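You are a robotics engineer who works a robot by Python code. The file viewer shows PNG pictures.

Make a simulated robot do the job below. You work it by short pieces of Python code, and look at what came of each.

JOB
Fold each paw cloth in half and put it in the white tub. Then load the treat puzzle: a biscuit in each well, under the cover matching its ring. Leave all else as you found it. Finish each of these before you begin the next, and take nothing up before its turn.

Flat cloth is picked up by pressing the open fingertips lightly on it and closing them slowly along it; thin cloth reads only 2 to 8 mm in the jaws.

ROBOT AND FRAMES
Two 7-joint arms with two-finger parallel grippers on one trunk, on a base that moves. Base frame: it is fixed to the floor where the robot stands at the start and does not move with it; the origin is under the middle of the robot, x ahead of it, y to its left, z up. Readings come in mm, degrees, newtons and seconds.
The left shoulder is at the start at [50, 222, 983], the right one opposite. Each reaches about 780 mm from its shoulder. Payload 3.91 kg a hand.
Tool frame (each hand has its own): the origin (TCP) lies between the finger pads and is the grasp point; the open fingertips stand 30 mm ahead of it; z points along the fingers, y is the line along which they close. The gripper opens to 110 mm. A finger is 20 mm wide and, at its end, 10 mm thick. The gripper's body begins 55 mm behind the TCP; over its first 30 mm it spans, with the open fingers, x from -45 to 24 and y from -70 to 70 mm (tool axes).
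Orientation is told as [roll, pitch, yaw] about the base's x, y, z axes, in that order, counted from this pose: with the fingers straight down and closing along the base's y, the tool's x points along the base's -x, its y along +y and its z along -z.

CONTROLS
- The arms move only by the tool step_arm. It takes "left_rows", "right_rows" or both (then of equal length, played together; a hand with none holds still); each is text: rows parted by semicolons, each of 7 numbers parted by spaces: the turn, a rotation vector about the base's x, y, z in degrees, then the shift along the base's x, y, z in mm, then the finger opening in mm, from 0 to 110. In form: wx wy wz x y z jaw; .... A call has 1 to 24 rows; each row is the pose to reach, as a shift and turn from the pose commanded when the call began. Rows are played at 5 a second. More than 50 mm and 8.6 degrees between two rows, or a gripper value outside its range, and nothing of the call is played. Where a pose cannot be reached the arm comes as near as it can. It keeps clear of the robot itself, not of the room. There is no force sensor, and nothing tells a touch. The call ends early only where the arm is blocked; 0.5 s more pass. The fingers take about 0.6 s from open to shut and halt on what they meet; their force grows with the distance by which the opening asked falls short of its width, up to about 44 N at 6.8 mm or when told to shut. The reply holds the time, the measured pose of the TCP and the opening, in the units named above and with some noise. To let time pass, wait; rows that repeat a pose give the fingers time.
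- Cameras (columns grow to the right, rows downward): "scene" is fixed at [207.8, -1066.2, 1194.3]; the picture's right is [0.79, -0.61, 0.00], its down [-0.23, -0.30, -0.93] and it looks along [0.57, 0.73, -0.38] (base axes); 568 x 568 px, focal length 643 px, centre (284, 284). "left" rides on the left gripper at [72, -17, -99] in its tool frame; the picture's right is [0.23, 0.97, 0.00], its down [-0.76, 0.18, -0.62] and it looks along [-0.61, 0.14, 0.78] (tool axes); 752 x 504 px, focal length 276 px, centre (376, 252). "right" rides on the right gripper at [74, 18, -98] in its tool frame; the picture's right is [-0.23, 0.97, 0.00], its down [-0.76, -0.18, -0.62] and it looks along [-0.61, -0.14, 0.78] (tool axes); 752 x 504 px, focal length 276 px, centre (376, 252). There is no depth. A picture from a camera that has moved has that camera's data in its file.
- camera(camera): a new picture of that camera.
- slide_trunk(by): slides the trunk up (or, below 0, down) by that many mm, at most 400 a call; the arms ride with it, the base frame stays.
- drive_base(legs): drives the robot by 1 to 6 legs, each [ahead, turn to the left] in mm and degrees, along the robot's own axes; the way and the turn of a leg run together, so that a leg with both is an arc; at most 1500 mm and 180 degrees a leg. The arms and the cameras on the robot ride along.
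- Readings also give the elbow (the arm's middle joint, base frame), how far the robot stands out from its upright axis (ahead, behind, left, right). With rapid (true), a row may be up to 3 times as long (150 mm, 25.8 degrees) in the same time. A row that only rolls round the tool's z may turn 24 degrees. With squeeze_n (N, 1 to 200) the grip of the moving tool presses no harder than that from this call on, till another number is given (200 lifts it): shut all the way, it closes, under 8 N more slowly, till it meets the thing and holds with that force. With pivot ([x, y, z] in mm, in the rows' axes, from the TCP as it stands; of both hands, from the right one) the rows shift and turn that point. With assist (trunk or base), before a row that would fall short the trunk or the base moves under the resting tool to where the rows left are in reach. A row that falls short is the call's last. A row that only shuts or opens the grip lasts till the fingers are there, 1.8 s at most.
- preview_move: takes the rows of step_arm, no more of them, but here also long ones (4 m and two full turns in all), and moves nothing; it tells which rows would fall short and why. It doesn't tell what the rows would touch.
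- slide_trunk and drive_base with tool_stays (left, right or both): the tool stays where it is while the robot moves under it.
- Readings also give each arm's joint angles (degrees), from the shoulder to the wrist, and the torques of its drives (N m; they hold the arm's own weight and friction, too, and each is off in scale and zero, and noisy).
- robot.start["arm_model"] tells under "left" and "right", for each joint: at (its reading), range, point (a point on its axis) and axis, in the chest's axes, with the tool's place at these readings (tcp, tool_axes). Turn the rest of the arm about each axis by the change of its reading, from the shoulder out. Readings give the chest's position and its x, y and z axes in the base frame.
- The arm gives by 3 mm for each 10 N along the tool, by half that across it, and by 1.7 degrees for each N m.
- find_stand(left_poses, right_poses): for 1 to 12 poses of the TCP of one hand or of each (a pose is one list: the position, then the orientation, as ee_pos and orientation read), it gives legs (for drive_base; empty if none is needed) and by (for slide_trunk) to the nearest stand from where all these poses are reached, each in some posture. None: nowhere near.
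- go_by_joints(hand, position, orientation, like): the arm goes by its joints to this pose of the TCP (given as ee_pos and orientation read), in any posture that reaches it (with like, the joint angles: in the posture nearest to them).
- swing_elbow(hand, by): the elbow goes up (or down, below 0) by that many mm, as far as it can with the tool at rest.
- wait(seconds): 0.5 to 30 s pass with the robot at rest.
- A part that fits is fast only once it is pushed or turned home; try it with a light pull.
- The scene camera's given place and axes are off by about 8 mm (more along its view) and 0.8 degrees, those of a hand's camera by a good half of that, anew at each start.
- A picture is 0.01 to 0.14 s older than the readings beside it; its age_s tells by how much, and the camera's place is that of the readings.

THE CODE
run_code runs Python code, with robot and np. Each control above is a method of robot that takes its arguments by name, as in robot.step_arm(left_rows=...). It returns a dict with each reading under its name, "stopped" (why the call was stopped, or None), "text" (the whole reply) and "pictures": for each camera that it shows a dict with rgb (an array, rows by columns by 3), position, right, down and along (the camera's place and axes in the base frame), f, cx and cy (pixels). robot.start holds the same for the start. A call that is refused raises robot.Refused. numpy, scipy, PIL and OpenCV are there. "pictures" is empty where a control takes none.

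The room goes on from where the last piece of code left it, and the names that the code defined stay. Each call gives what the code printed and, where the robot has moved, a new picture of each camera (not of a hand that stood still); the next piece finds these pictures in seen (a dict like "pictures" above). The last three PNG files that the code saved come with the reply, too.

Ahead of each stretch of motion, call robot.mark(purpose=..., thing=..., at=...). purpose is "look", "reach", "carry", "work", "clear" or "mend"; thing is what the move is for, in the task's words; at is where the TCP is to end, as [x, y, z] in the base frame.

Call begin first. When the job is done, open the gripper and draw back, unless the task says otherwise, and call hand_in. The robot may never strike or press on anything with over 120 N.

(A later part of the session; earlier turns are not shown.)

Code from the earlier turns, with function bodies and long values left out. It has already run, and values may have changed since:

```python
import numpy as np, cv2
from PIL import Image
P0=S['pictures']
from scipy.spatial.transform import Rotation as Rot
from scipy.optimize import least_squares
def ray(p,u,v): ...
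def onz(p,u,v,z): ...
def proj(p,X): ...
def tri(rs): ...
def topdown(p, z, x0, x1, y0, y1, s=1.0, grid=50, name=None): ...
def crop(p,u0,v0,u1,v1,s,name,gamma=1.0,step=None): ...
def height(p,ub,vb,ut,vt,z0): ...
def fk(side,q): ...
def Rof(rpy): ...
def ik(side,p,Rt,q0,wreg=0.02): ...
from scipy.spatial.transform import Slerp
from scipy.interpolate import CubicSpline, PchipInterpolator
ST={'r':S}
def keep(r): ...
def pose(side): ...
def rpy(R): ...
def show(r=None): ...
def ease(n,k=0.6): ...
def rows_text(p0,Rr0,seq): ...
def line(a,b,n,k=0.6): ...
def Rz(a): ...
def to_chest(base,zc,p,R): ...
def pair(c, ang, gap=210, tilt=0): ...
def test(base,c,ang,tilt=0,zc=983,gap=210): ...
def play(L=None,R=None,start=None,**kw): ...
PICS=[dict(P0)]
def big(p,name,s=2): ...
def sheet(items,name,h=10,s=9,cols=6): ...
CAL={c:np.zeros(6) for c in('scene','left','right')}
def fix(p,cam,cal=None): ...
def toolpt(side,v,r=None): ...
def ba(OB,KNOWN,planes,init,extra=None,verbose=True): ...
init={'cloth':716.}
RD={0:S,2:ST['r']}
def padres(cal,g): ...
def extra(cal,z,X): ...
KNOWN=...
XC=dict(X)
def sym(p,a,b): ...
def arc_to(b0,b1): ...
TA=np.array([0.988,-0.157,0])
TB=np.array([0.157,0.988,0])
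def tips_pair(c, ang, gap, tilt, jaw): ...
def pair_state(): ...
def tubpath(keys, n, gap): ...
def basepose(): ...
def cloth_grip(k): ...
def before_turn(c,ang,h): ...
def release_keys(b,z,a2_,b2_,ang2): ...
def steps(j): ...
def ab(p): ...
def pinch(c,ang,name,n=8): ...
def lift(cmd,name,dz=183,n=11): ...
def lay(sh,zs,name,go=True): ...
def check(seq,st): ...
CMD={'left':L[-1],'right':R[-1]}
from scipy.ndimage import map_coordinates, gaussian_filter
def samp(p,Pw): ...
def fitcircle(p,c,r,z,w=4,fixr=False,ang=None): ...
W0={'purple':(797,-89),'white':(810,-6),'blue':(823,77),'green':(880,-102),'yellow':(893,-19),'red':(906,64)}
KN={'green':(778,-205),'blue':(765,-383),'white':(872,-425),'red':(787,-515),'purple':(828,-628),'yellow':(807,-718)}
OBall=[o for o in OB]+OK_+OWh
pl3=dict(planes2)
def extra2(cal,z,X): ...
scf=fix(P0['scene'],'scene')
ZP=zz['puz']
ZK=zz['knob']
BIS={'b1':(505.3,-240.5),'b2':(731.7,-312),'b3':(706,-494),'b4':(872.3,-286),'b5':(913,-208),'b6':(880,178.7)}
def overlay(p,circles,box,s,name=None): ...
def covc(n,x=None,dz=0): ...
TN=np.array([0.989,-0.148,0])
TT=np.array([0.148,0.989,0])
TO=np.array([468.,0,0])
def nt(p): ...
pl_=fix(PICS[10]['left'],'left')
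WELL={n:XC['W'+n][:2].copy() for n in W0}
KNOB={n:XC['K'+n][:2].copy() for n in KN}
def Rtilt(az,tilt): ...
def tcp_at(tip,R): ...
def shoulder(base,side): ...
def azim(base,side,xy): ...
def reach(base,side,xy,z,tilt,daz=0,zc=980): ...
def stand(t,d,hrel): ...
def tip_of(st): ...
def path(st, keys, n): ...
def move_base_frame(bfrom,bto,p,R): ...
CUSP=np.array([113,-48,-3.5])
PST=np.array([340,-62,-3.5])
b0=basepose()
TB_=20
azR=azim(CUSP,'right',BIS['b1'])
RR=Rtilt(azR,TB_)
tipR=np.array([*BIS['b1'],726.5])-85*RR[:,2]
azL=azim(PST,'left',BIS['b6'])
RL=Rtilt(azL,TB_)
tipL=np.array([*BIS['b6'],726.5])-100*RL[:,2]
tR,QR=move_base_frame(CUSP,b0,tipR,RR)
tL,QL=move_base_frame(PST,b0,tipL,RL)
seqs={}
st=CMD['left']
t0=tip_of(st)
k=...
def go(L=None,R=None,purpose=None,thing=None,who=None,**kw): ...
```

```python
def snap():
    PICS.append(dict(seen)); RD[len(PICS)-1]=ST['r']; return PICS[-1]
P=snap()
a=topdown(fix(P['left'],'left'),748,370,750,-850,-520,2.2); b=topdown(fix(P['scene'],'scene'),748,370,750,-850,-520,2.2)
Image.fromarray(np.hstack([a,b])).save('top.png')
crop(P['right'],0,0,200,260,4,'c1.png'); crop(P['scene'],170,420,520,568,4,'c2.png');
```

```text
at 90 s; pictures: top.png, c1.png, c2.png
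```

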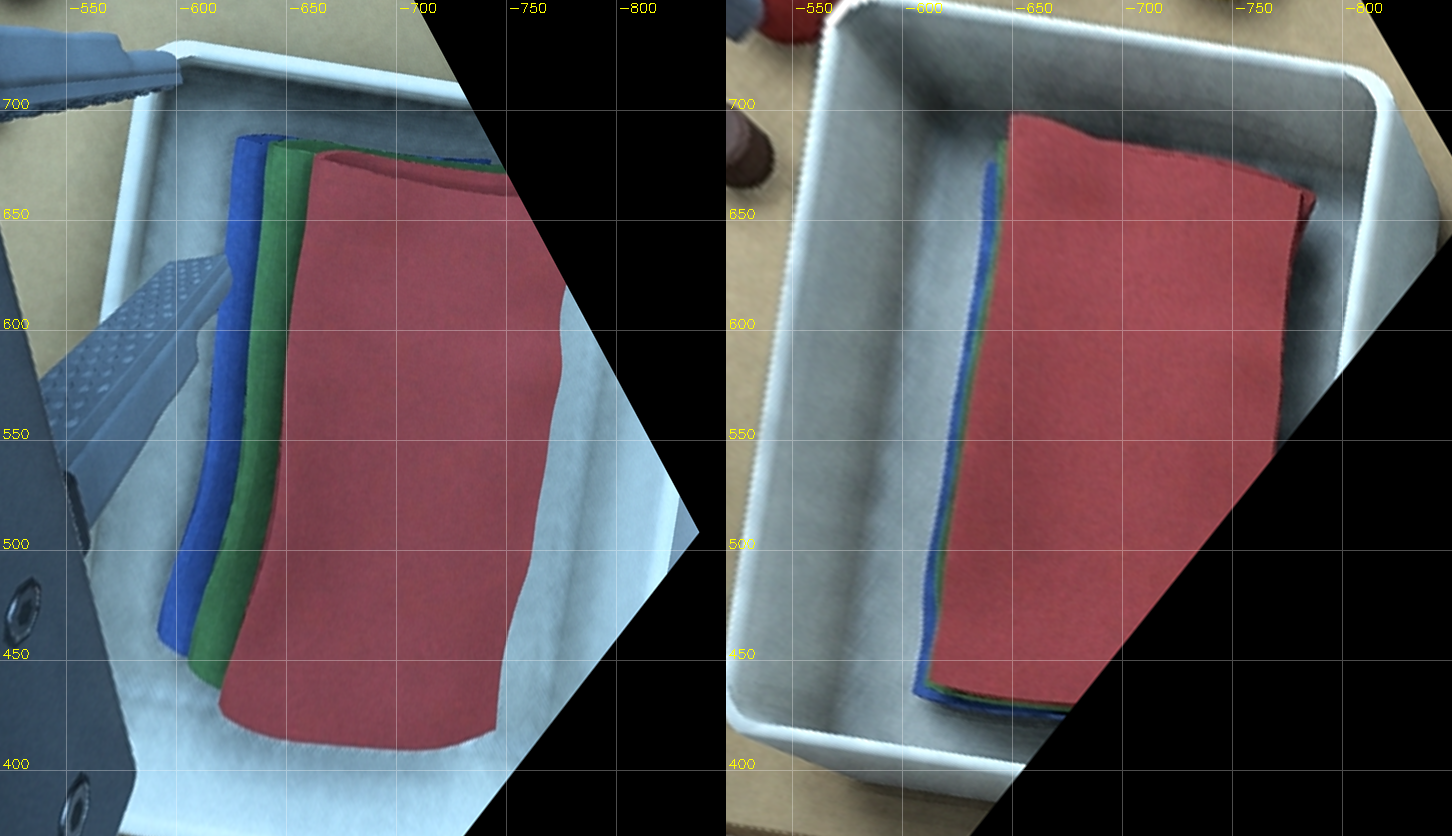

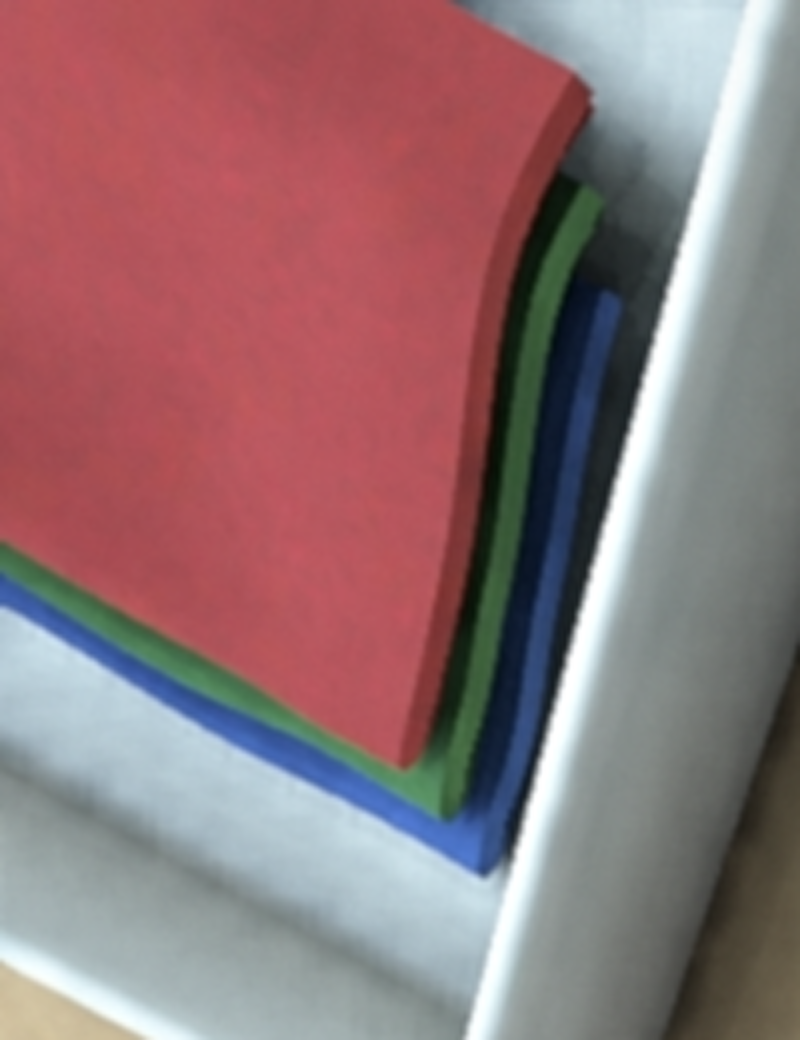

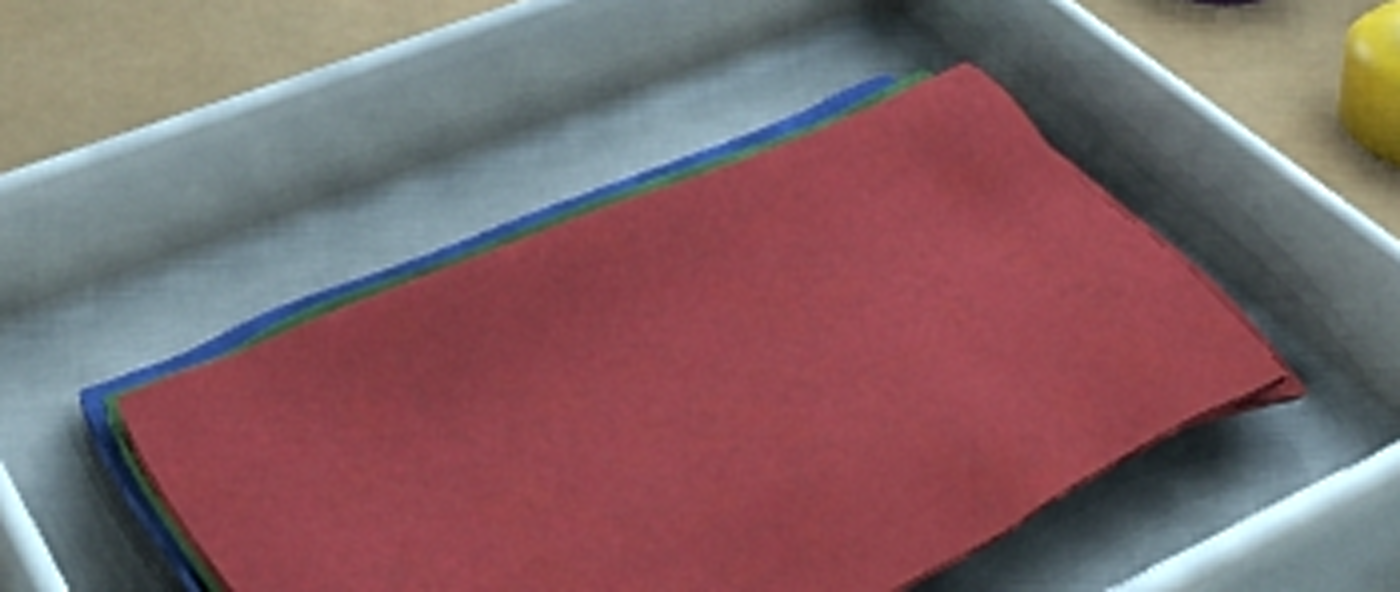

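```python
def drive(legs,purpose,thing,at):
    b=basepose(); robot.mark(purpose=purpose,thing=thing,at=[round(float(v),1) for v in at])
    r=keep(robot.drive_base(legs=legs)); show()
    for s in('left','right'):
        p,Q,_=pose(s); CMD[s]=(p,Q,CMD[s][2])
    return r
r=drive([[-263,0],[0,60.5]],'reach','biscuit',tcp_at([*BIS['b1'],726.5],RR)); print(basepose())
```

```text
t 94.4 stopped None base [109.5, -50.0, -1.4] chest [111.0, -46.4, 979.7]
  left [597.7, 213.4, 848.6] [-0.1, 20.1, 166.6] w 50.6 q [90.3, 62.4, -81.3, 108.5, -98.3, 81.8, 34.3] elb [328.0, 425.0, 984.0]
  right [470.9, -230.0, 834.7] [-0.1, 20.2, -172.7] w 49.6 q [104.8, 57.6, -97.8, 136.4, -100.2, 80.7, 71.4] elb [321.0, -514.0, 1022.0]
[111.  -46.4  -1.4]
at 94 s; pictures: scene, right, left
```

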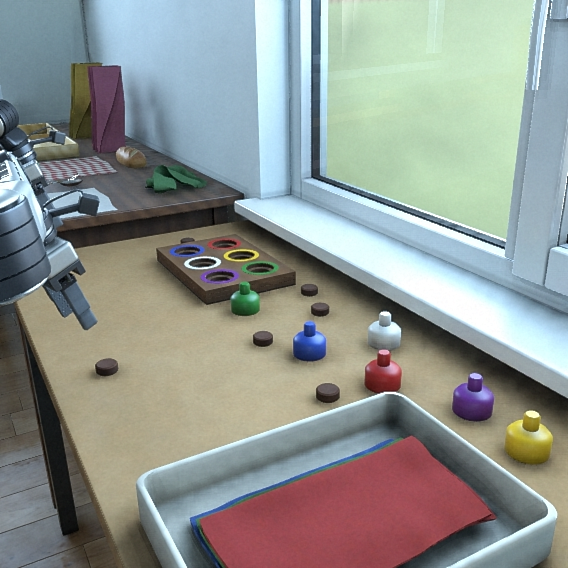

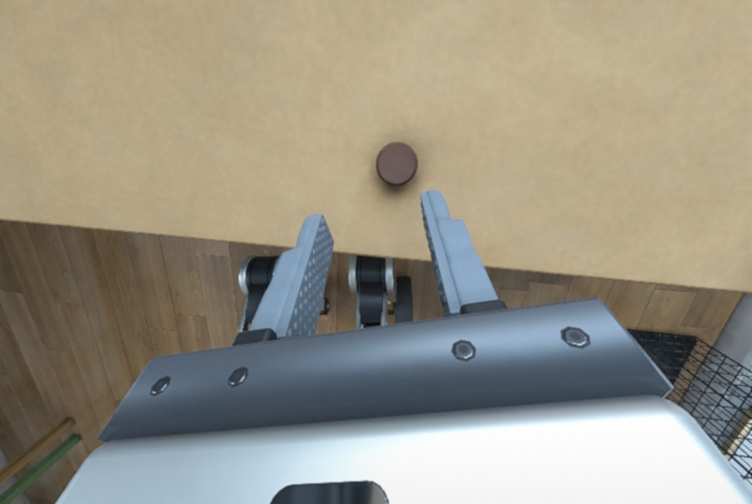

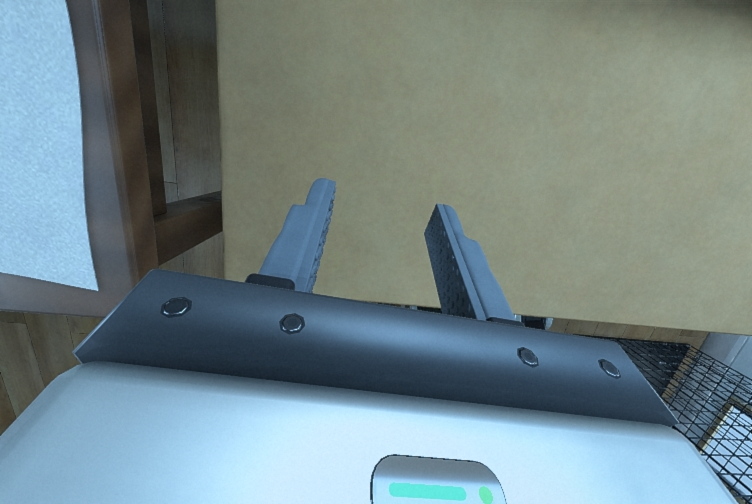

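```python
def fitsil(p,c,r,ztop,zbot,w=4,ang=None,fixr=False,toponly=False):
    c=np.array(c[:2],float)
    for it in range(3):
        th=np.radians(np.arange(0,360,5) if ang is None else ang); rr=np.arange(r-w,r+w+.01,.2)
        nrm=np.stack([np.cos(th),np.sin(th)],1); facing=(nrm@(p['position'][:2]-c))>r
        z=np.where(facing,zbot,ztop)
        Pw=np.stack([c[0]+np.outer(np.cos(th),rr),c[1]+np.outer(np.sin(th),rr),np.repeat(z[:,None],len(rr),1)],-1)
        v,ok=samp(p,Pw); g=np.linalg.norm(gaussian_filter(v,(0,3,0),order=(0,1,0),mode='nearest'),axis=-1)
        j=g.argmax(1); good=ok.all(1)&(j>1)&(j<len(rr)-2)
        if toponly: good&=~facing
        if good.sum()<10: return None
        pts=Pw[np.arange(len(th)),j][good,:2]
        f=lambda x: np.linalg.norm(pts-x[:2],axis=1)-(r if fixr else x[2])
        s=least_squares(f,[*c,r],loss='cauchy',f_scale=.3); c=s.x[:2]; r=r if fixr else s.x[2]; w=max(2.2,w*.7)
    return c,round(float(r),2),round(float(good.mean()),2),round(float(np.median(np.abs(s.fun))),2)
P=snap(); f=fitsil(fix(P['right'],'right'),BIS['b1'],15,731.3,721.5); print(f)
assert np.linalg.norm(f[0]-BIS['b1'])<3
ZB=726.3
R=Rtilt(6,TB_); tip=np.array([*f[0],ZB])
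seq=path(CMD['right'],[(4,tip-25*R[:,2],R,None),(7,tip,None,50)],7)
r=go(None,seq,'reach','biscuit'); show(); print(seq[-1][0])
```

```text
(array([ 505.9, -240.8]), 15.86, 1.0, 0.04)
t 96.2 stopped None base [109.5, -49.9, -1.4] chest [111.0, -46.3, 979.7]
  left [597.5, 213.6, 848.6] [-0.1, 20.1, 166.6] w 50.6 q [90.3, 62.4, -81.3, 108.6, -98.4, 81.8, 34.3] elb [327.0, 426.0, 984.0]
  right [496.0, -241.8, 754.0] [0.0, 20.0, -173.9] w 49.6 q [92.9, 57.1, -104.1, 130.8, -115.7, 72.8, 71.1] elb [328.0, -513.0, 984.0]
[ 495.7 -241.9  754.5]
at 96 s; pictures: scene, right
```

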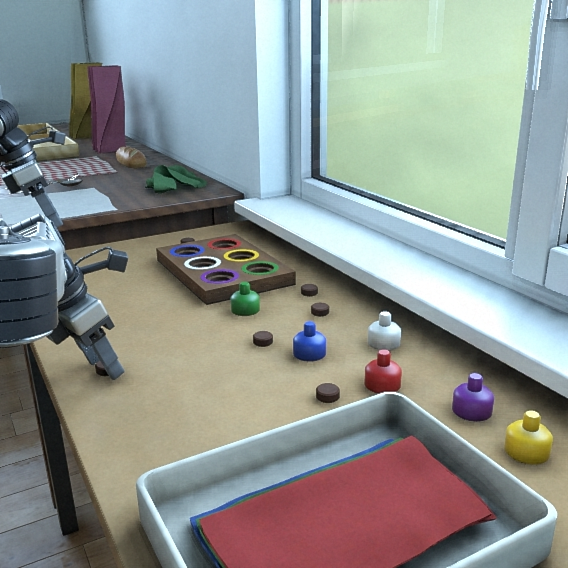

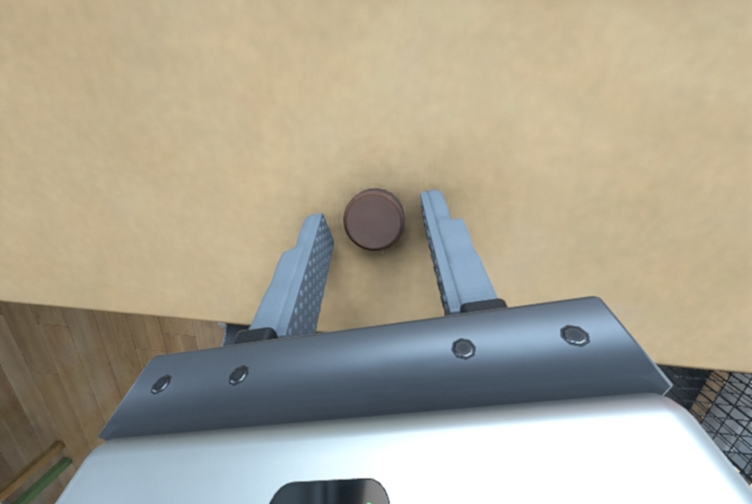

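```python
P=snap(); f=fitsil(fix(P['right'],'right'),BIS['b1'],15.5,731.3,721.5); print(f, tip_of(pose('right')))
def hold(side,jaw,n=1): return [(CMD[side][0],CMD[side][1],jaw)]*n
r=go(None,hold('right',0),'reach','biscuit',squeeze_n=15); print('width',r['right_gripper_width'],r['time'],r['right_ee_pos'])
assert 25<r['right_gripper_width']<34
b=basepose(); PST=np.array([b[0]+229*np.cos(np.radians(b[2])),b[1]+229*np.sin(np.radians(b[2])),b[2]]); print(PST)
Rw=Rtilt(azim(PST,'right',WELL['purple']),TB_); tw=np.array([*WELL['purple'],795]); t_,Q=move_base_frame(PST,b,tw,Rw)
t0=tip_of(CMD['right'])
seq=path(CMD['right'],[(2,t0+[0,1,18],None,0),(6,np.r_[(t0+t_)[:2]/2,785],None,0),(10,t_,Q,0)],10)
r=go(None,seq,'carry','biscuit'); show()
```

```text
(array([ 506.9, -240.2]), 15.12, 1.0, 0.23) [ 506.2 -240.7  725.8]
width 31.0 97.9 [495.9, -241.8, 754.0]
[339.9 -51.8  -1.4]
t 100.3 stopped None base [109.4, -50.0, -1.4] chest [111.0, -46.3, 979.8]
  left [597.4, 213.5, 848.6] [-0.1, 20.1, 166.6] w 50.6 q [90.3, 62.4, -81.3, 108.6, -98.4, 81.8, 34.3] elb [327.0, 426.0, 984.0]
  right [558.6, -87.7, 823.4] [-0.1, 20.1, -155.7] w 31.0 q [99.4, 26.8, -96.5, 107.8, -99.6, 74.0, 57.6] elb [424.0, -393.0, 1023.0]
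at 100 s; pictures: scene, right
```

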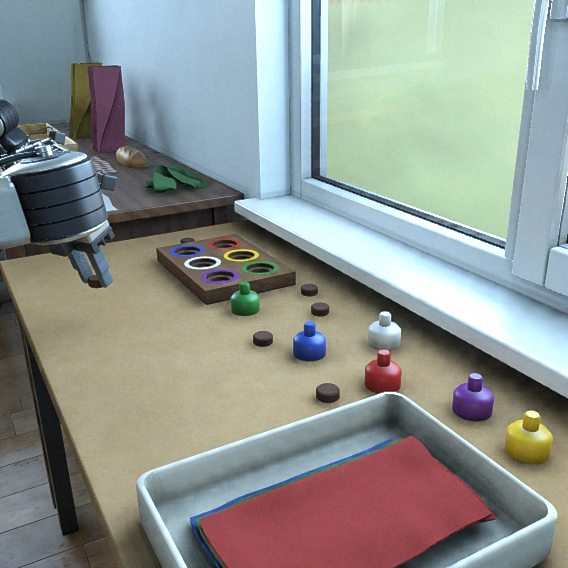

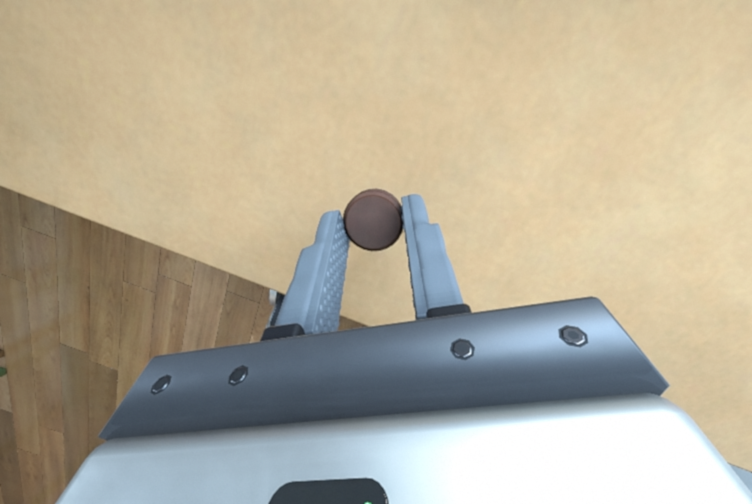

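```python
P=snap()
r=drive([[229,0]],'carry','biscuit',tcp_at([*WELL['purple'],752.5],Rw)); print(basepose())
```

```text
t 106.6 stopped stopped in leg 1: the robot was blocked (the scanner: something stands in the base's way); the commanded pose is now the measured one base [326.5, -53.0, -1.6] chest [328.6, -51.7, 979.8]
  left [815.5, 207.4, 848.6] [-0.1, 20.1, 166.5] w 50.6 q [90.3, 62.4, -81.3, 108.6, -98.4, 81.8, 34.3] elb [546.0, 420.0, 984.0]
  right [776.1, -94.2, 823.4] [-0.1, 20.2, -155.8] w 31.0 q [99.4, 26.9, -96.5, 107.9, -99.7, 73.9, 57.7] elb [641.0, -399.0, 1022.0]
[328.6 -51.7  -1.5]
at 107 s; pictures: scene, right, left
```

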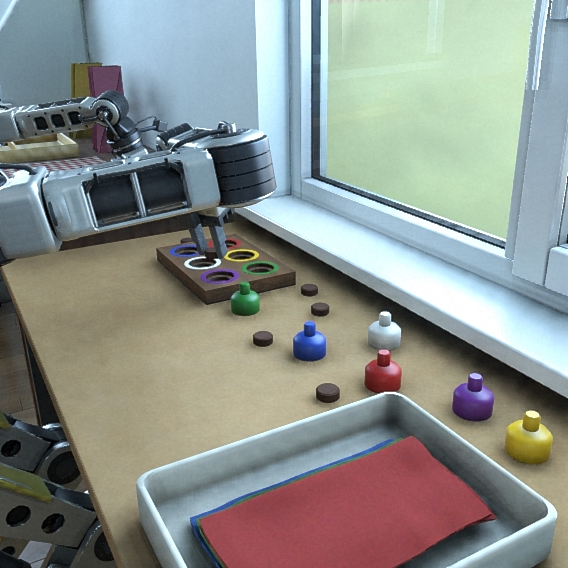

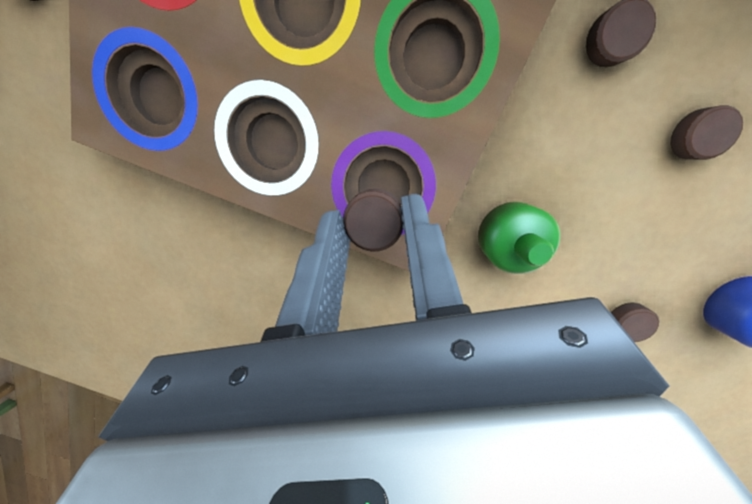

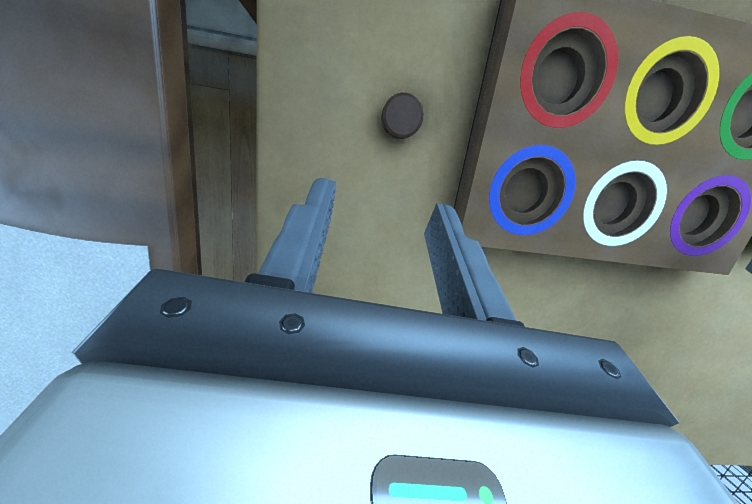

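```python
P=snap(); k=len(PICS)-1; print(k)
for c,names in (('right',['purple','white','blue','green']),('left',['red','yellow','blue','white','purple'])):
    p=fix(P[c],c)
    for n in names:
        f=fitcircle(p,WELL[n],36,ZP)
        print(c,n,f,f[0]-WELL[n])
        if f[2]>.7: OBall.append(('W'+n,k,c,*proj(p,[*f[0],ZP])))
# knob tops seen from above since
for kk,c,names in((15,'left',['purple','red','white']),(k,'right',['green'])):
    p=fix(PICS[kk][c],c)
    for n in names:
        f=fitcircle(p,KNOB[n],8,ZK,3); print(kk,c,n,f,f[0]-KNOB[n])
        if f[3]<.35 and n!='white': OBall.append(('K'+n,kk,c,*proj(p,[*f[0],ZK])))
init.update(XC); init['knob']=ZK; init['puz']=ZP
cal,zz,X=ba(OBall,KNOWN,pl3,init,extra2)
for n in X:
    if n[0] in 'KW': print(n,X[n],X[n]-XC[n])
CAL.update(cal); XC.update(X); scf=fix(P0['scene'],'scene'); ZP=zz['puz']; ZK=zz['knob']
WELL={n:XC['W'+n][:2].copy() for n in W0}; KNOB={n:XC['K'+n][:2].copy() for n in KN}
def held_biscuit(side,p,dz=5.5):
    st=pose(side); t=tip_of(st); p=fix(p,side); d=st[1][:2,0]; az=np.degrees(np.arctan2(d[1],d[0]))
    f=fitsil(p,t[:2],15.8,t[2]+dz,t[2]+dz-9.8,w=3,ang=np.r_[np.arange(-55,56,4),np.arange(125,236,4)]+az)
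    return f, (Rz(-az)[:2,:2]@(f[0]-t[:2]))
print('held',held_biscuit('right',P['right']), held_biscuit('right',P['right'])[0][0]-tip_of(pose('right'))[:2])
print('b6',fitsil(fix(P['left'],'left'),BIS['b6'],15.8,731.3,721.5))
for n in('b4','b5'): print(n,fitsil(fix(P['right'],'right'),BIS[n],15.8,731.3,721.5))
pp=fix(P['right'],'right'); x,y=WELL['green']
print('inner well',fitcircle(pp,(x,y),18,ZP-8,2.5),'seat',fitcircle(pp,(x,y),26.5,ZP,1.5))
crop(P['right'],320,0,520,270,5,'c1.png');
```

```text
19
right purple (array([797., -89.]), np.float64(35.587448045031294), np.float64(1.0), np.float64(0.09035965086986053)) [0.1 0.4]
right white (array([809.9,  -6. ]), np.float64(35.74252608264487), np.float64(1.0), np.float64(0.09389210668842196)) [0.  0.3]
right blue (array([822.9,  76.9]), np.float64(35.69160292446263), np.float64(1.0), np.float64(0.10237381923020905)) [0.1 0.2]
right green (array([ 880. , -101.9]), np.float64(35.47351477791899), np.float64(0.7083333333333334), np.float64(0.07717344836917306)) [-0.1  0.5]
left red (array([904.3,  63.2]), np.float64(35.5023339087483), np.float64(1.0), np.float64(0.10113328068420913)) [-1.6 -0.5]
left yellow (array([891.4, -19.5]), np.float64(35.43453554864256), np.float64(1.0), np.float64(0.08198330445436852)) [-1.6 -0.1]
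left blue (array([821.6,  76.1]), np.float64(35.53617663257185), np.float64(1.0), np.float64(0.09265544553218774)) [-1.2 -0.6]
left white (array([808.7,  -6.4]), np.float64(35.57139964535884), np.float64(1.0), np.float64(0.09689867638302019)) [-1.1 -0.1]
left purple (array([796.1, -89. ]), np.float64(35.27000589749193), np.float64(0.875), np.float64(0.10921452098099138)) [-0.9  0.4]
15 left purple (array([ 828.2, -635.3]), np.float64(7.101468470843342), np.float64(1.0), np.float64(0.09913709021243422)) [-2.2 -0.3]
15 left red (array([ 785.4, -518.5]), np.float64(7.0446725382421524), np.float64(1.0), np.float64(0.10455193070342883)) [-2.1 -0.6]
15 left white (array([ 876. , -433.3]), np.float64(7.215301868816377), np.float64(0.9722222222222222), np.float64(0.10238377708520652)) [-1.9 -0. ]
19 right green (array([ 782. , -194.5]), np.float64(7.644883161870944), np.float64(1.0), np.float64(0.44033079414157683)) [ 0.7 -0.5]
rms 0.23867436796432018 known [ 0.6  0.2 -0.1 -0.5  0.5  0.5 -0.9  0.6  0.8 -0.5 -0.1 -0.7  0.6  0. ]
scene [-4.98, -1.3, 21.3, -0.11, -0.51, 0.94]
left [-2.48, 1.54, 4.27, 0.29, -0.2, -0.17]
right [1.52, -4.53, 1.92, -0.44, -0.42, -0.22]
{'cloth': np.float64(724.5638376854603), 'g0': np.float64(9.65783283824215), 'g1': np.float64(0.6322055266461295), 'g2': np.float64(29.951832390648924), 'knob': np.float64(769.7095139102373), 'puz': np.float64(747.9945181414832)} sd [0.4 0.2 0.2 0.5 0.7 0.7]
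worst [(('Kblue', 0, 'scene'), np.float64(0.8)), (('bn-', 0, 'left'), np.float64(0.8)), (('bn-', 0, 'scene'), np.float64(0.7)), (('bf-', 0, 'scene'), np.float64(0.7)), (('gf-', 0, 'scene'), np.float64(0.6))]
Kblue [ 766.3 -386.9  769.7] [-0.5 -0.2 -0. ]
Kgreen [ 781.  -194.2  769.8] [-0.4 -0.3 -0. ]
Kpurple [ 829.5 -635.2  769.7] [-1.  -0.2 -0. ]
Kred [ 786.7 -518.2  769.6] [-0.9 -0.3 -0. ]
Kwhite [ 877.1 -433.5  769.7] [-0.8 -0.3 -0. ]
Kyellow [ 809.7 -727.2  769.6] [-0.9 -0.  -0. ]
Wblue [822.2  76.3 748. ] [-0.5 -0.4  0.3]
Wgreen [ 879.3 -102.2  748. ] [-0.8  0.2  0.3]
Wpurple [796.5 -89.2 748. ] [-0.4  0.2  0.3]
Wred [905.   63.3 748. ] [-0.9 -0.4  0.3]
Wwhite [809.4  -6.5 747.9] [-0.5 -0.1  0.3]
Wyellow [892.1 -19.4 748.1] [-0.9 -0.1  0.4]
held ((array([784.3, -89.9]), 15.19, 1.0, 0.2), array([-1.1,  0.5])) [-1.2 -0. ]
b6 (array([880.3, 179.1]), 15.91, 1.0, 0.01)
b4 (array([ 873.2, -285.5]), 15.88, 1.0, 0.03)
b5 (array([ 913.8, -208.2]), 15.81, 0.79, 0.02)
inner well (array([ 879.5, -102. ]), np.float64(18.3101680912953), np.float64(1.0), np.float64(0.09979040879652601)) seat (array([ 879.3, -101.9]), np.float64(26.57037609744013), np.float64(0.7916666666666666), np.float64(0.10045064980259255))
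at 107 s; pictures: c1.png
```

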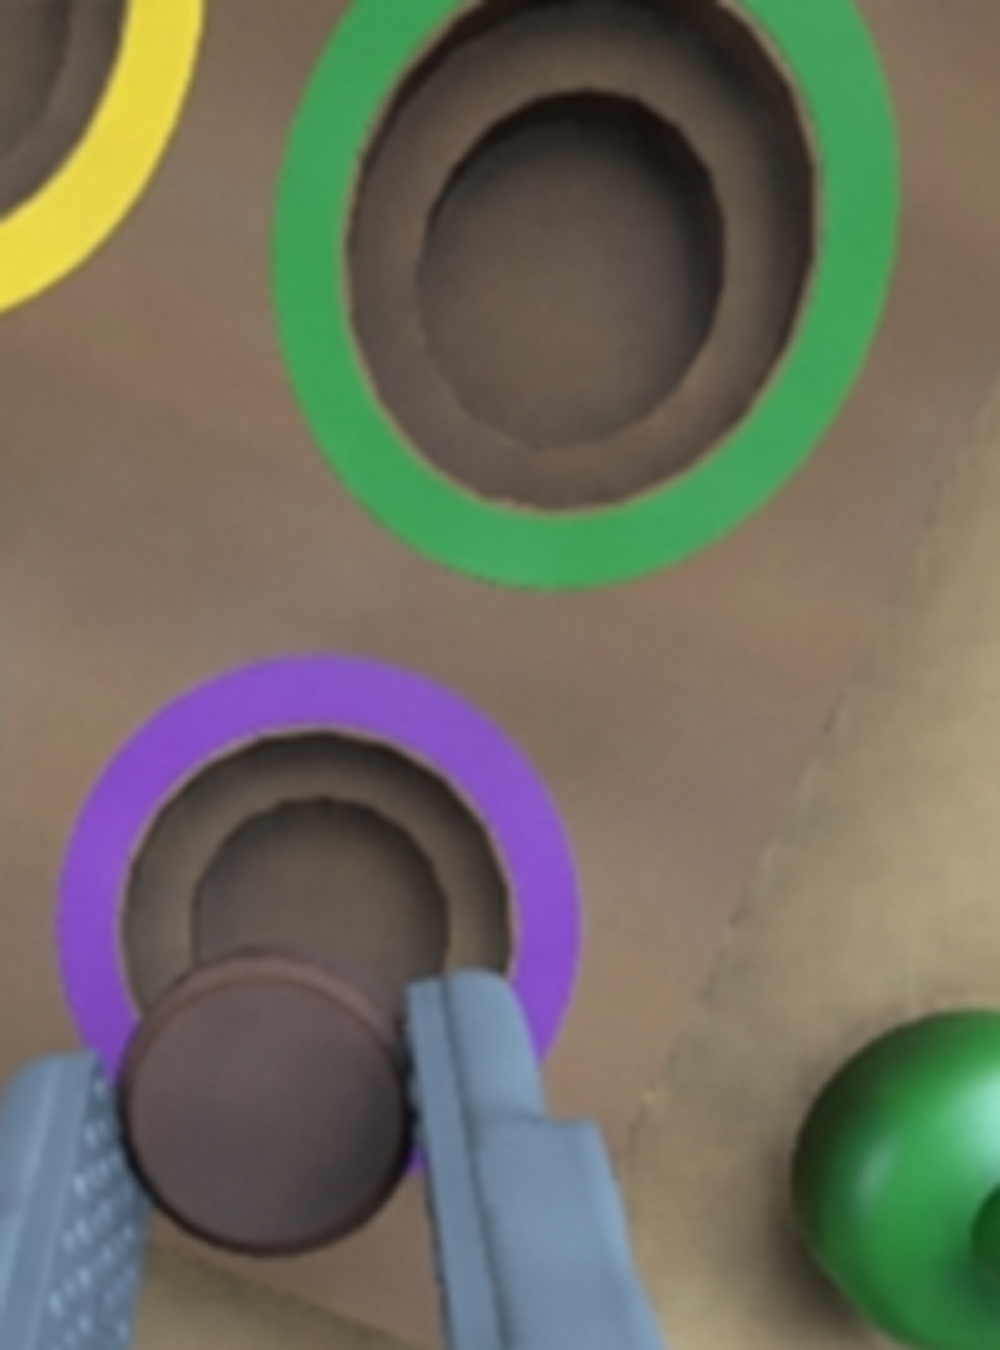

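```python
BIS.update({'b6':(880.3,179.1),'b4':(873.0,-285.6),'b5':(913.6,-208.2)})
ZREL=752.7; BASE=basepose()
WR={n:WELL[n]+[0.4,0.2] for n in WELL}; WL={n:WELL[n]+[-0.6,-0.1] for n in WELL}
R=CMD['right'][1]; R=Rtilt(azim(BASE,'right',WELL['purple']),TB_); tip=np.array([*WR['purple'],ZREL])+0.3*np.r_[R[:2,0],0]
sR=path(CMD['right'],[(5,tip+[0,0,14],R,0),(9,tip,None,0)],9)
RLq=Rtilt(azim(BASE,'left',BIS['b6'])-5,TB_); tl=np.array([*BIS['b6'],ZB])
sL=path(CMD['left'],[(6,tl-25*RLq[:,2],RLq,None),(9,tl,None,50)],9)
r=go(sL,sR,'carry','biscuit'); show(); print(tip_of(pose('right')),tip,tip_of(pose('left')),tl)
```

```text
t 108.8 stopped None base [326.5, -53.0, -1.6] chest [328.6, -51.7, 979.8]
  left [869.6, 179.8, 754.3] [0.0, 19.7, 176.0] w 50.6 q [80.8, 50.1, -86.1, 95.3, -110.0, 73.1, 44.9] elb [593.0, 379.0, 948.0]
  right [787.8, -93.0, 780.7] [-0.1, 20.2, -156.3] w 31.0 q [94.7, 25.7, -99.4, 105.0, -104.9, 70.3, 57.8] elb [646.0, -393.0, 999.0]
[797.3 -88.8 752.5] [797.2 -88.9 752.7] [879.7 179.1 726.1] [880.3 179.1 726.3]
at 109 s; pictures: scene, right, left
```

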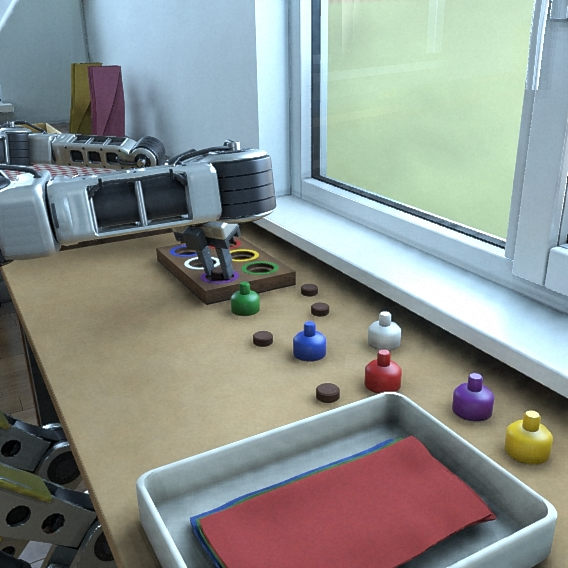

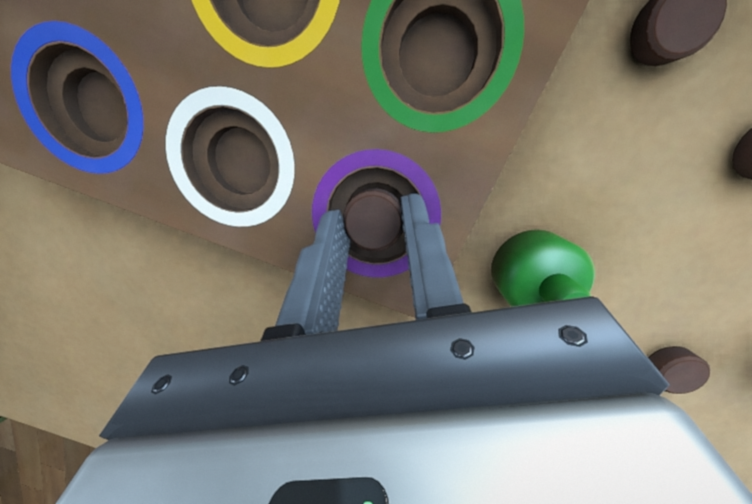

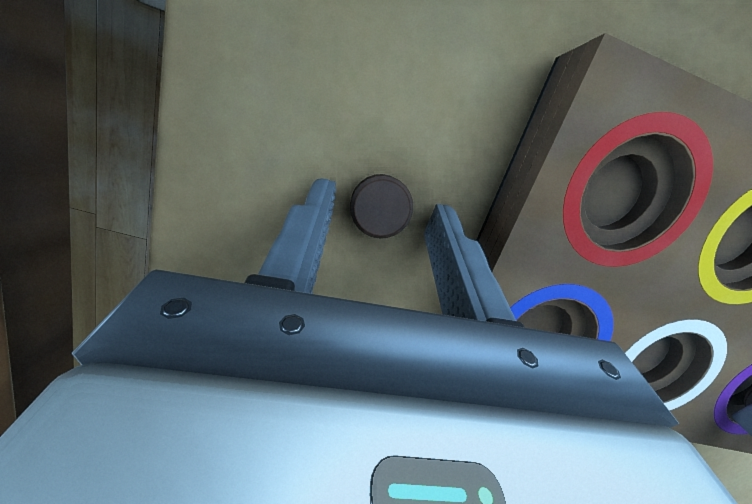

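```python
P=snap()
def tipsof(k,side):
    r=RD[k]; return np.array(r[side+'_ee_pos'])+30*Rof(r[side+'_orientation'])[:,2]
def topface(k,side,c,z):
    return fitcircle(fix(PICS[k][side],side),c,14,z,1.6)
print('on table',topface(17,'right',BIS['b1'],732.7),tipsof(17,'right'), fitsil(fix(PICS[17]['right'],'right'),(506,-240.7),15.9,731.3,721.5,w=2))
k=len(PICS)-1; t=tipsof(k,'right')
print('held',topface(k,'right',t,t[2]+6.9),'ring',fitcircle(fix(P['right'],'right'),WELL['purple'],35.6,ZP,2.5))
print('left',fitsil(fix(P['left'],'left'),BIS['b6'],15.9,731.3,721.5,w=2),topface(k,'left',BIS['b6'],732.7),'red',fitcircle(fix(P['left'],'left'),WELL['red'],35.6,ZP,2.5))
x,y=WELL['purple']
overlay(fix(P['right'],'right'),[((x,y,t[2]+5.5,15.9),(0,255,0)),((x,y,ZP,35.6),(255,255,0))],(300,140,450,290),6,'c1.png');
```

```text
on table (array([ 507.7, -241.2]), np.float64(15.452466343062708), np.float64(1.0), np.float64(0.3512237227516781)) [ 506.2 -240.7  725.8] (array([ 506.1, -240.9]), 15.9, 1.0, 0.16)
held (array([798.7, -88.7]), np.float64(15.568624376754409), np.float64(1.0), np.float64(0.4046692835296888)) ring (array([796.8, -89.2]), np.float64(35.486496933700764), np.float64(0.9722222222222222), np.float64(0.09286957214180092))
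left (array([880.2, 178.9]), 15.94, 0.85, 0.01) (array([879.3, 178. ]), np.float64(14.351635462328684), np.float64(0.9444444444444444), np.float64(0.2941687887307056)) red (array([904.4,  63.4]), np.float64(35.36037340911936), np.float64(1.0), np.float64(0.09986345144026387))
at 109 s; pictures: c1.png
```

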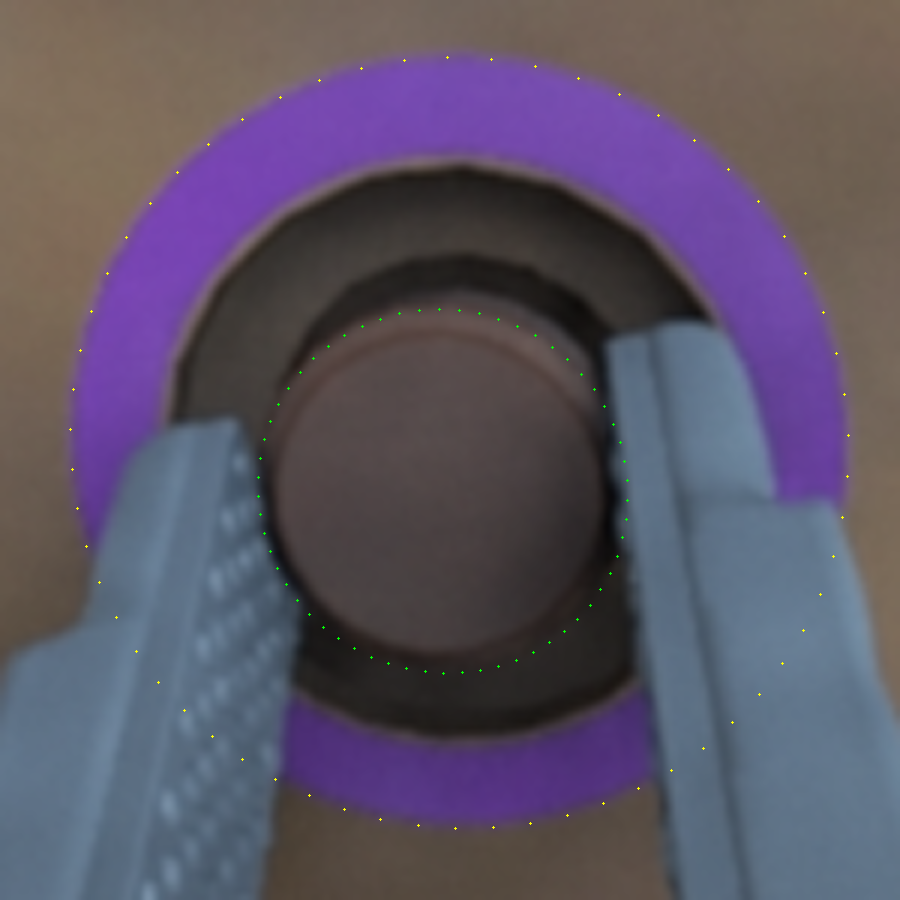

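```python
r=go(hold('left',0),hold('right',42),'clear','biscuit',squeeze_n=15); show()
```

```text
t 110.7 stopped None base [326.5, -53.0, -1.6] chest [328.6, -51.7, 979.8]
  left [869.8, 179.7, 754.7] [0.0, 19.8, 176.0] w 31.0 q [80.8, 50.1, -86.1, 95.3, -110.0, 73.1, 44.9] elb [594.0, 379.0, 948.0]
  right [787.8, -93.0, 780.6] [-0.1, 20.2, -156.3] w 41.9 q [94.7, 25.7, -99.4, 105.0, -104.9, 70.3, 57.8] elb [646.0, -393.0, 999.0]
at 111 s; pictures: scene, right, left
```

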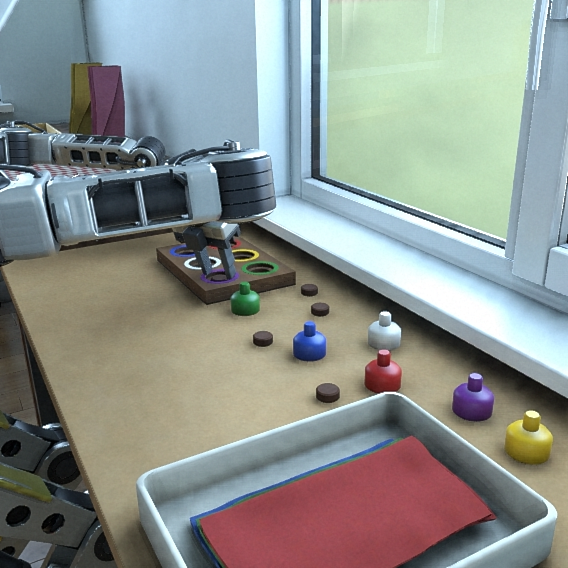

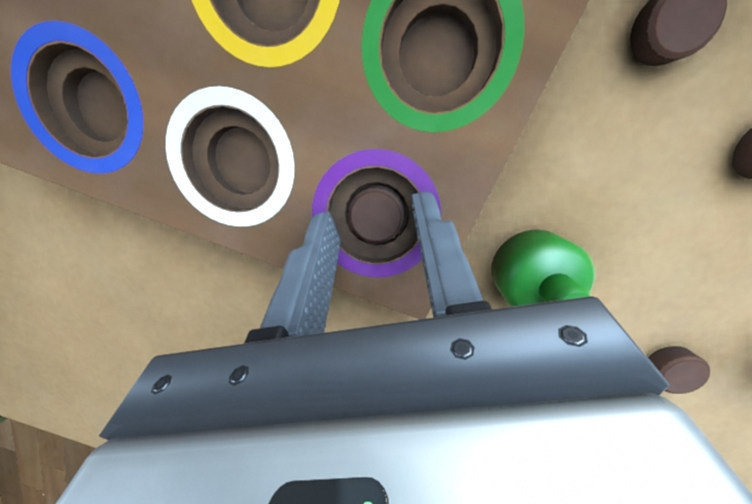

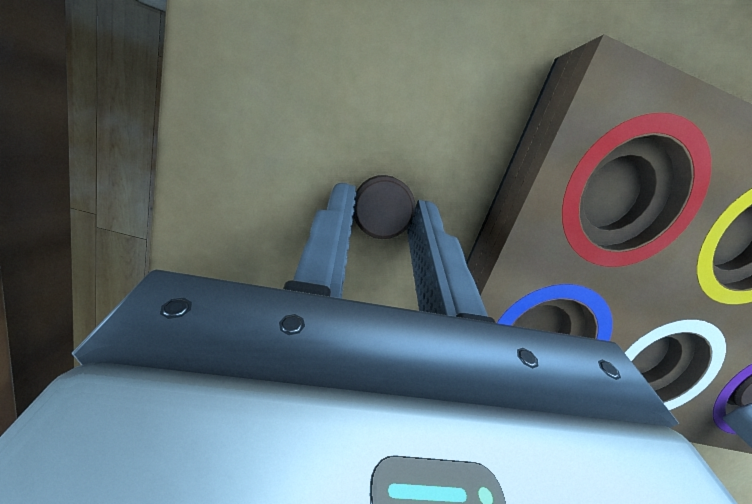

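```python
P=snap()
def offset_on_table(side,P):
    st=pose(side); t=tip_of(st); d=st[1][:2,0]; az=np.degrees(np.arctan2(d[1],d[0]))
    f=fitsil(fix(P[side],side),t[:2],15.9,731.3,721.5,w=2.5,ang=np.r_[np.arange(-60,61,4),np.arange(120,241,4)]+az,fixr=True)
    return Rz(-az)[:2,:2]@(f[0]-t[:2]),f
offL,f=offset_on_table('left',P); print(offL,f)
def arc_keys(t0,t1,R1,ztop,n,jaw0,jaw1,app=14,along=None):
    t0=np.asarray(t0,float); t1=np.asarray(t1,float); d=t1-t0; d[2]=0
    pre=t1+[0,0,app] if along is None else t1-along*R1[:,2]
    a=t0+d*0.02; a[2]=t0[2]+min(20,ztop-t0[2])
    b=t0+d*0.25; b[2]=ztop-2; c=t0+d*0.78; c[2]=ztop-2; m=t0+d*.5; m[2]=ztop
    if along is not None: c[:2]+=(pre-t1)[:2]*1.5
    return [(2,a,None,jaw0),(2+(n-5)*.32,b,None,jaw1),(2+(n-5)*.5,m,None,None),(2+(n-5)*.72,c,None,None),(n-3,pre,R1,None),(n,t1,None,jaw1)]
n=13
azw=azim(BASE,'left',WELL['red']); RLq=Rtilt(azw,TB_); tl=np.array([*(np.array([904.4,63.4])-Rz(azw)[:2,:2]@offL),ZREL])
sL=path(CMD['left'],arc_keys(tip_of(CMD['left']),tl,RLq,780,n,0,0),n)
R=Rtilt(azim(BASE,'right',BIS['b2'])+4,TB_); tr=np.array([*BIS['b2'],ZB])
sR=path(CMD['right'],arc_keys(tip_of(CMD['right']),tr,R,800,n,42,50,along=25),n)
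for l,r_ in zip(sL,sR): print(tip_of(l),tip_of(r_),round(r_[2]))
```

```text
[ 0.4 -1.5] (array([880.2, 177.4]), 15.9, 1.0, 0.03)
[880.4 178.5 733.5] [796.8 -90.2 760.2] 42
[880.8 176.8 746.3] [795.9 -93.4 772.7] 42
[882.1 170.5 760.6] [ 792.3 -105.7  784.4] 45
[884.7 158.4 774.4] [ 785.3 -129.5  795.1] 48
[887.9 143.  778.9] [ 776.8 -159.4  798.9] 50
[892.3 122.  780. ] [ 764.5 -200.5  800. ] 50
[896.4 102.7 779.2] [ 745.  -238.   799.3] 50
[899.8  86.6 777.4] [ 731.6 -269.3  796.3] 50
[902.8  72.1 772.5] [ 725.6 -297.7  773.1] 50
[904.3  65.  766.7] [ 723.2 -311.7  749.8] 50
[904.3  65.  760.9] [ 725.4 -311.9  738.5] 50
[904.3  65.  755.3] [ 729.5 -312.   729.8] 50
[904.3  65.  752.7] [ 731.7 -312.   726.3] 50
at 111 s; pictures: none, as the robot has not moved
```

```python
r=go(sL,sR,'carry','biscuit',who='left'); show(); print(tip_of(pose('left')),tl,tip_of(pose('right')),tr)
def look(*cams):
    P={}
    for c in cams: P[c]=robot.camera(camera=c)['pictures'][c]
    PICS.append(P); RD[len(PICS)-1]=ST['r']; return P
def well_err(side,P,name,off):
    st=pose(side); t=tip_of(st); d=st[1][:2,0]; az=np.degrees(np.arctan2(d[1],d[0]))
    f=fitcircle(fix(P[side],side),WELL[name],35.6,ZP,3.5)
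    return t[:2]+Rz(az)[:2,:2]@off-f[0], f
P=look('left','right')
print('left vs red well',well_err('left',P,'red',offL)); print('right vs biscuit',offset_on_table('right',P))
```

```text
t 113.6 stopped None base [326.5, -53.0, -1.6] chest [328.8, -51.7, 977.4]
  left [894.4, 66.7, 780.8] [0.1, 20.0, 168.7] w 31.0 q [85.3, 32.2, -86.4, 86.0, -108.1, 76.4, 45.3] elb [649.0, 304.0, 957.0]
  right [721.0, -311.2, 754.3] [0.0, 20.2, 178.1] w 49.9 q [95.9, 67.3, -106.7, 129.1, -114.3, 71.2, 67.2] elb [499.0, -546.0, 985.0]
[904.5  64.6 752.6] [904.3  65.  752.7] [ 731.4 -311.5  726.1] [ 731.7 -312.   726.3]
left vs red well (array([-0.1,  0.2]), (array([904.7,  62.9]), np.float64(35.312670876521246), np.float64(0.9722222222222222), np.float64(0.06590427299054724)))
right vs biscuit (array([ 1.8, -0.6]), (array([ 733.1, -312.2]), 15.9, 1.0, 0.04))
at 114 s; pictures: scene, right, left
```

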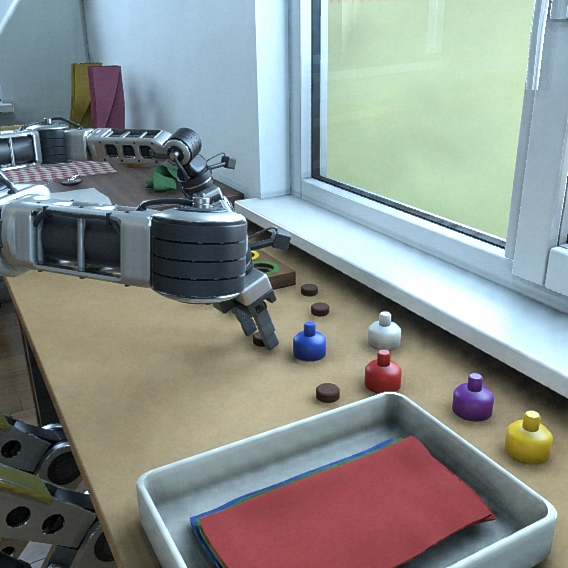

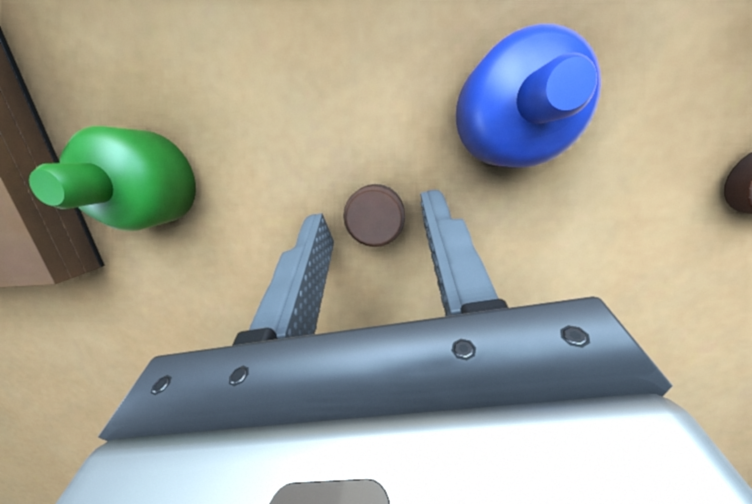

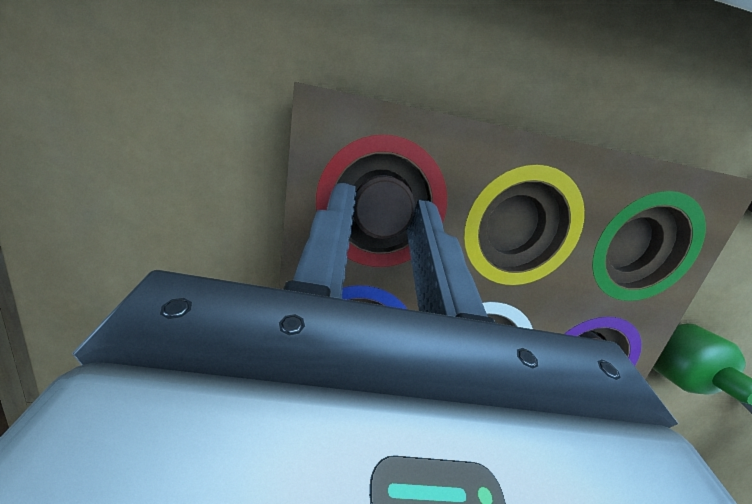

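```python
r=go(hold('left',42),hold('right',0),'clear','biscuit',who='left',squeeze_n=15); print(r['left_gripper_width'],r['right_gripper_width'])
P=look('left','right'); offR,f=offset_on_table('right',P); print(offR,f)
```

```text
41.9 30.7
[1.5 0. ] (array([ 732.9, -311.6]), 15.9, 1.0, 0.22)
at 116 s; pictures: scene, right, left
```

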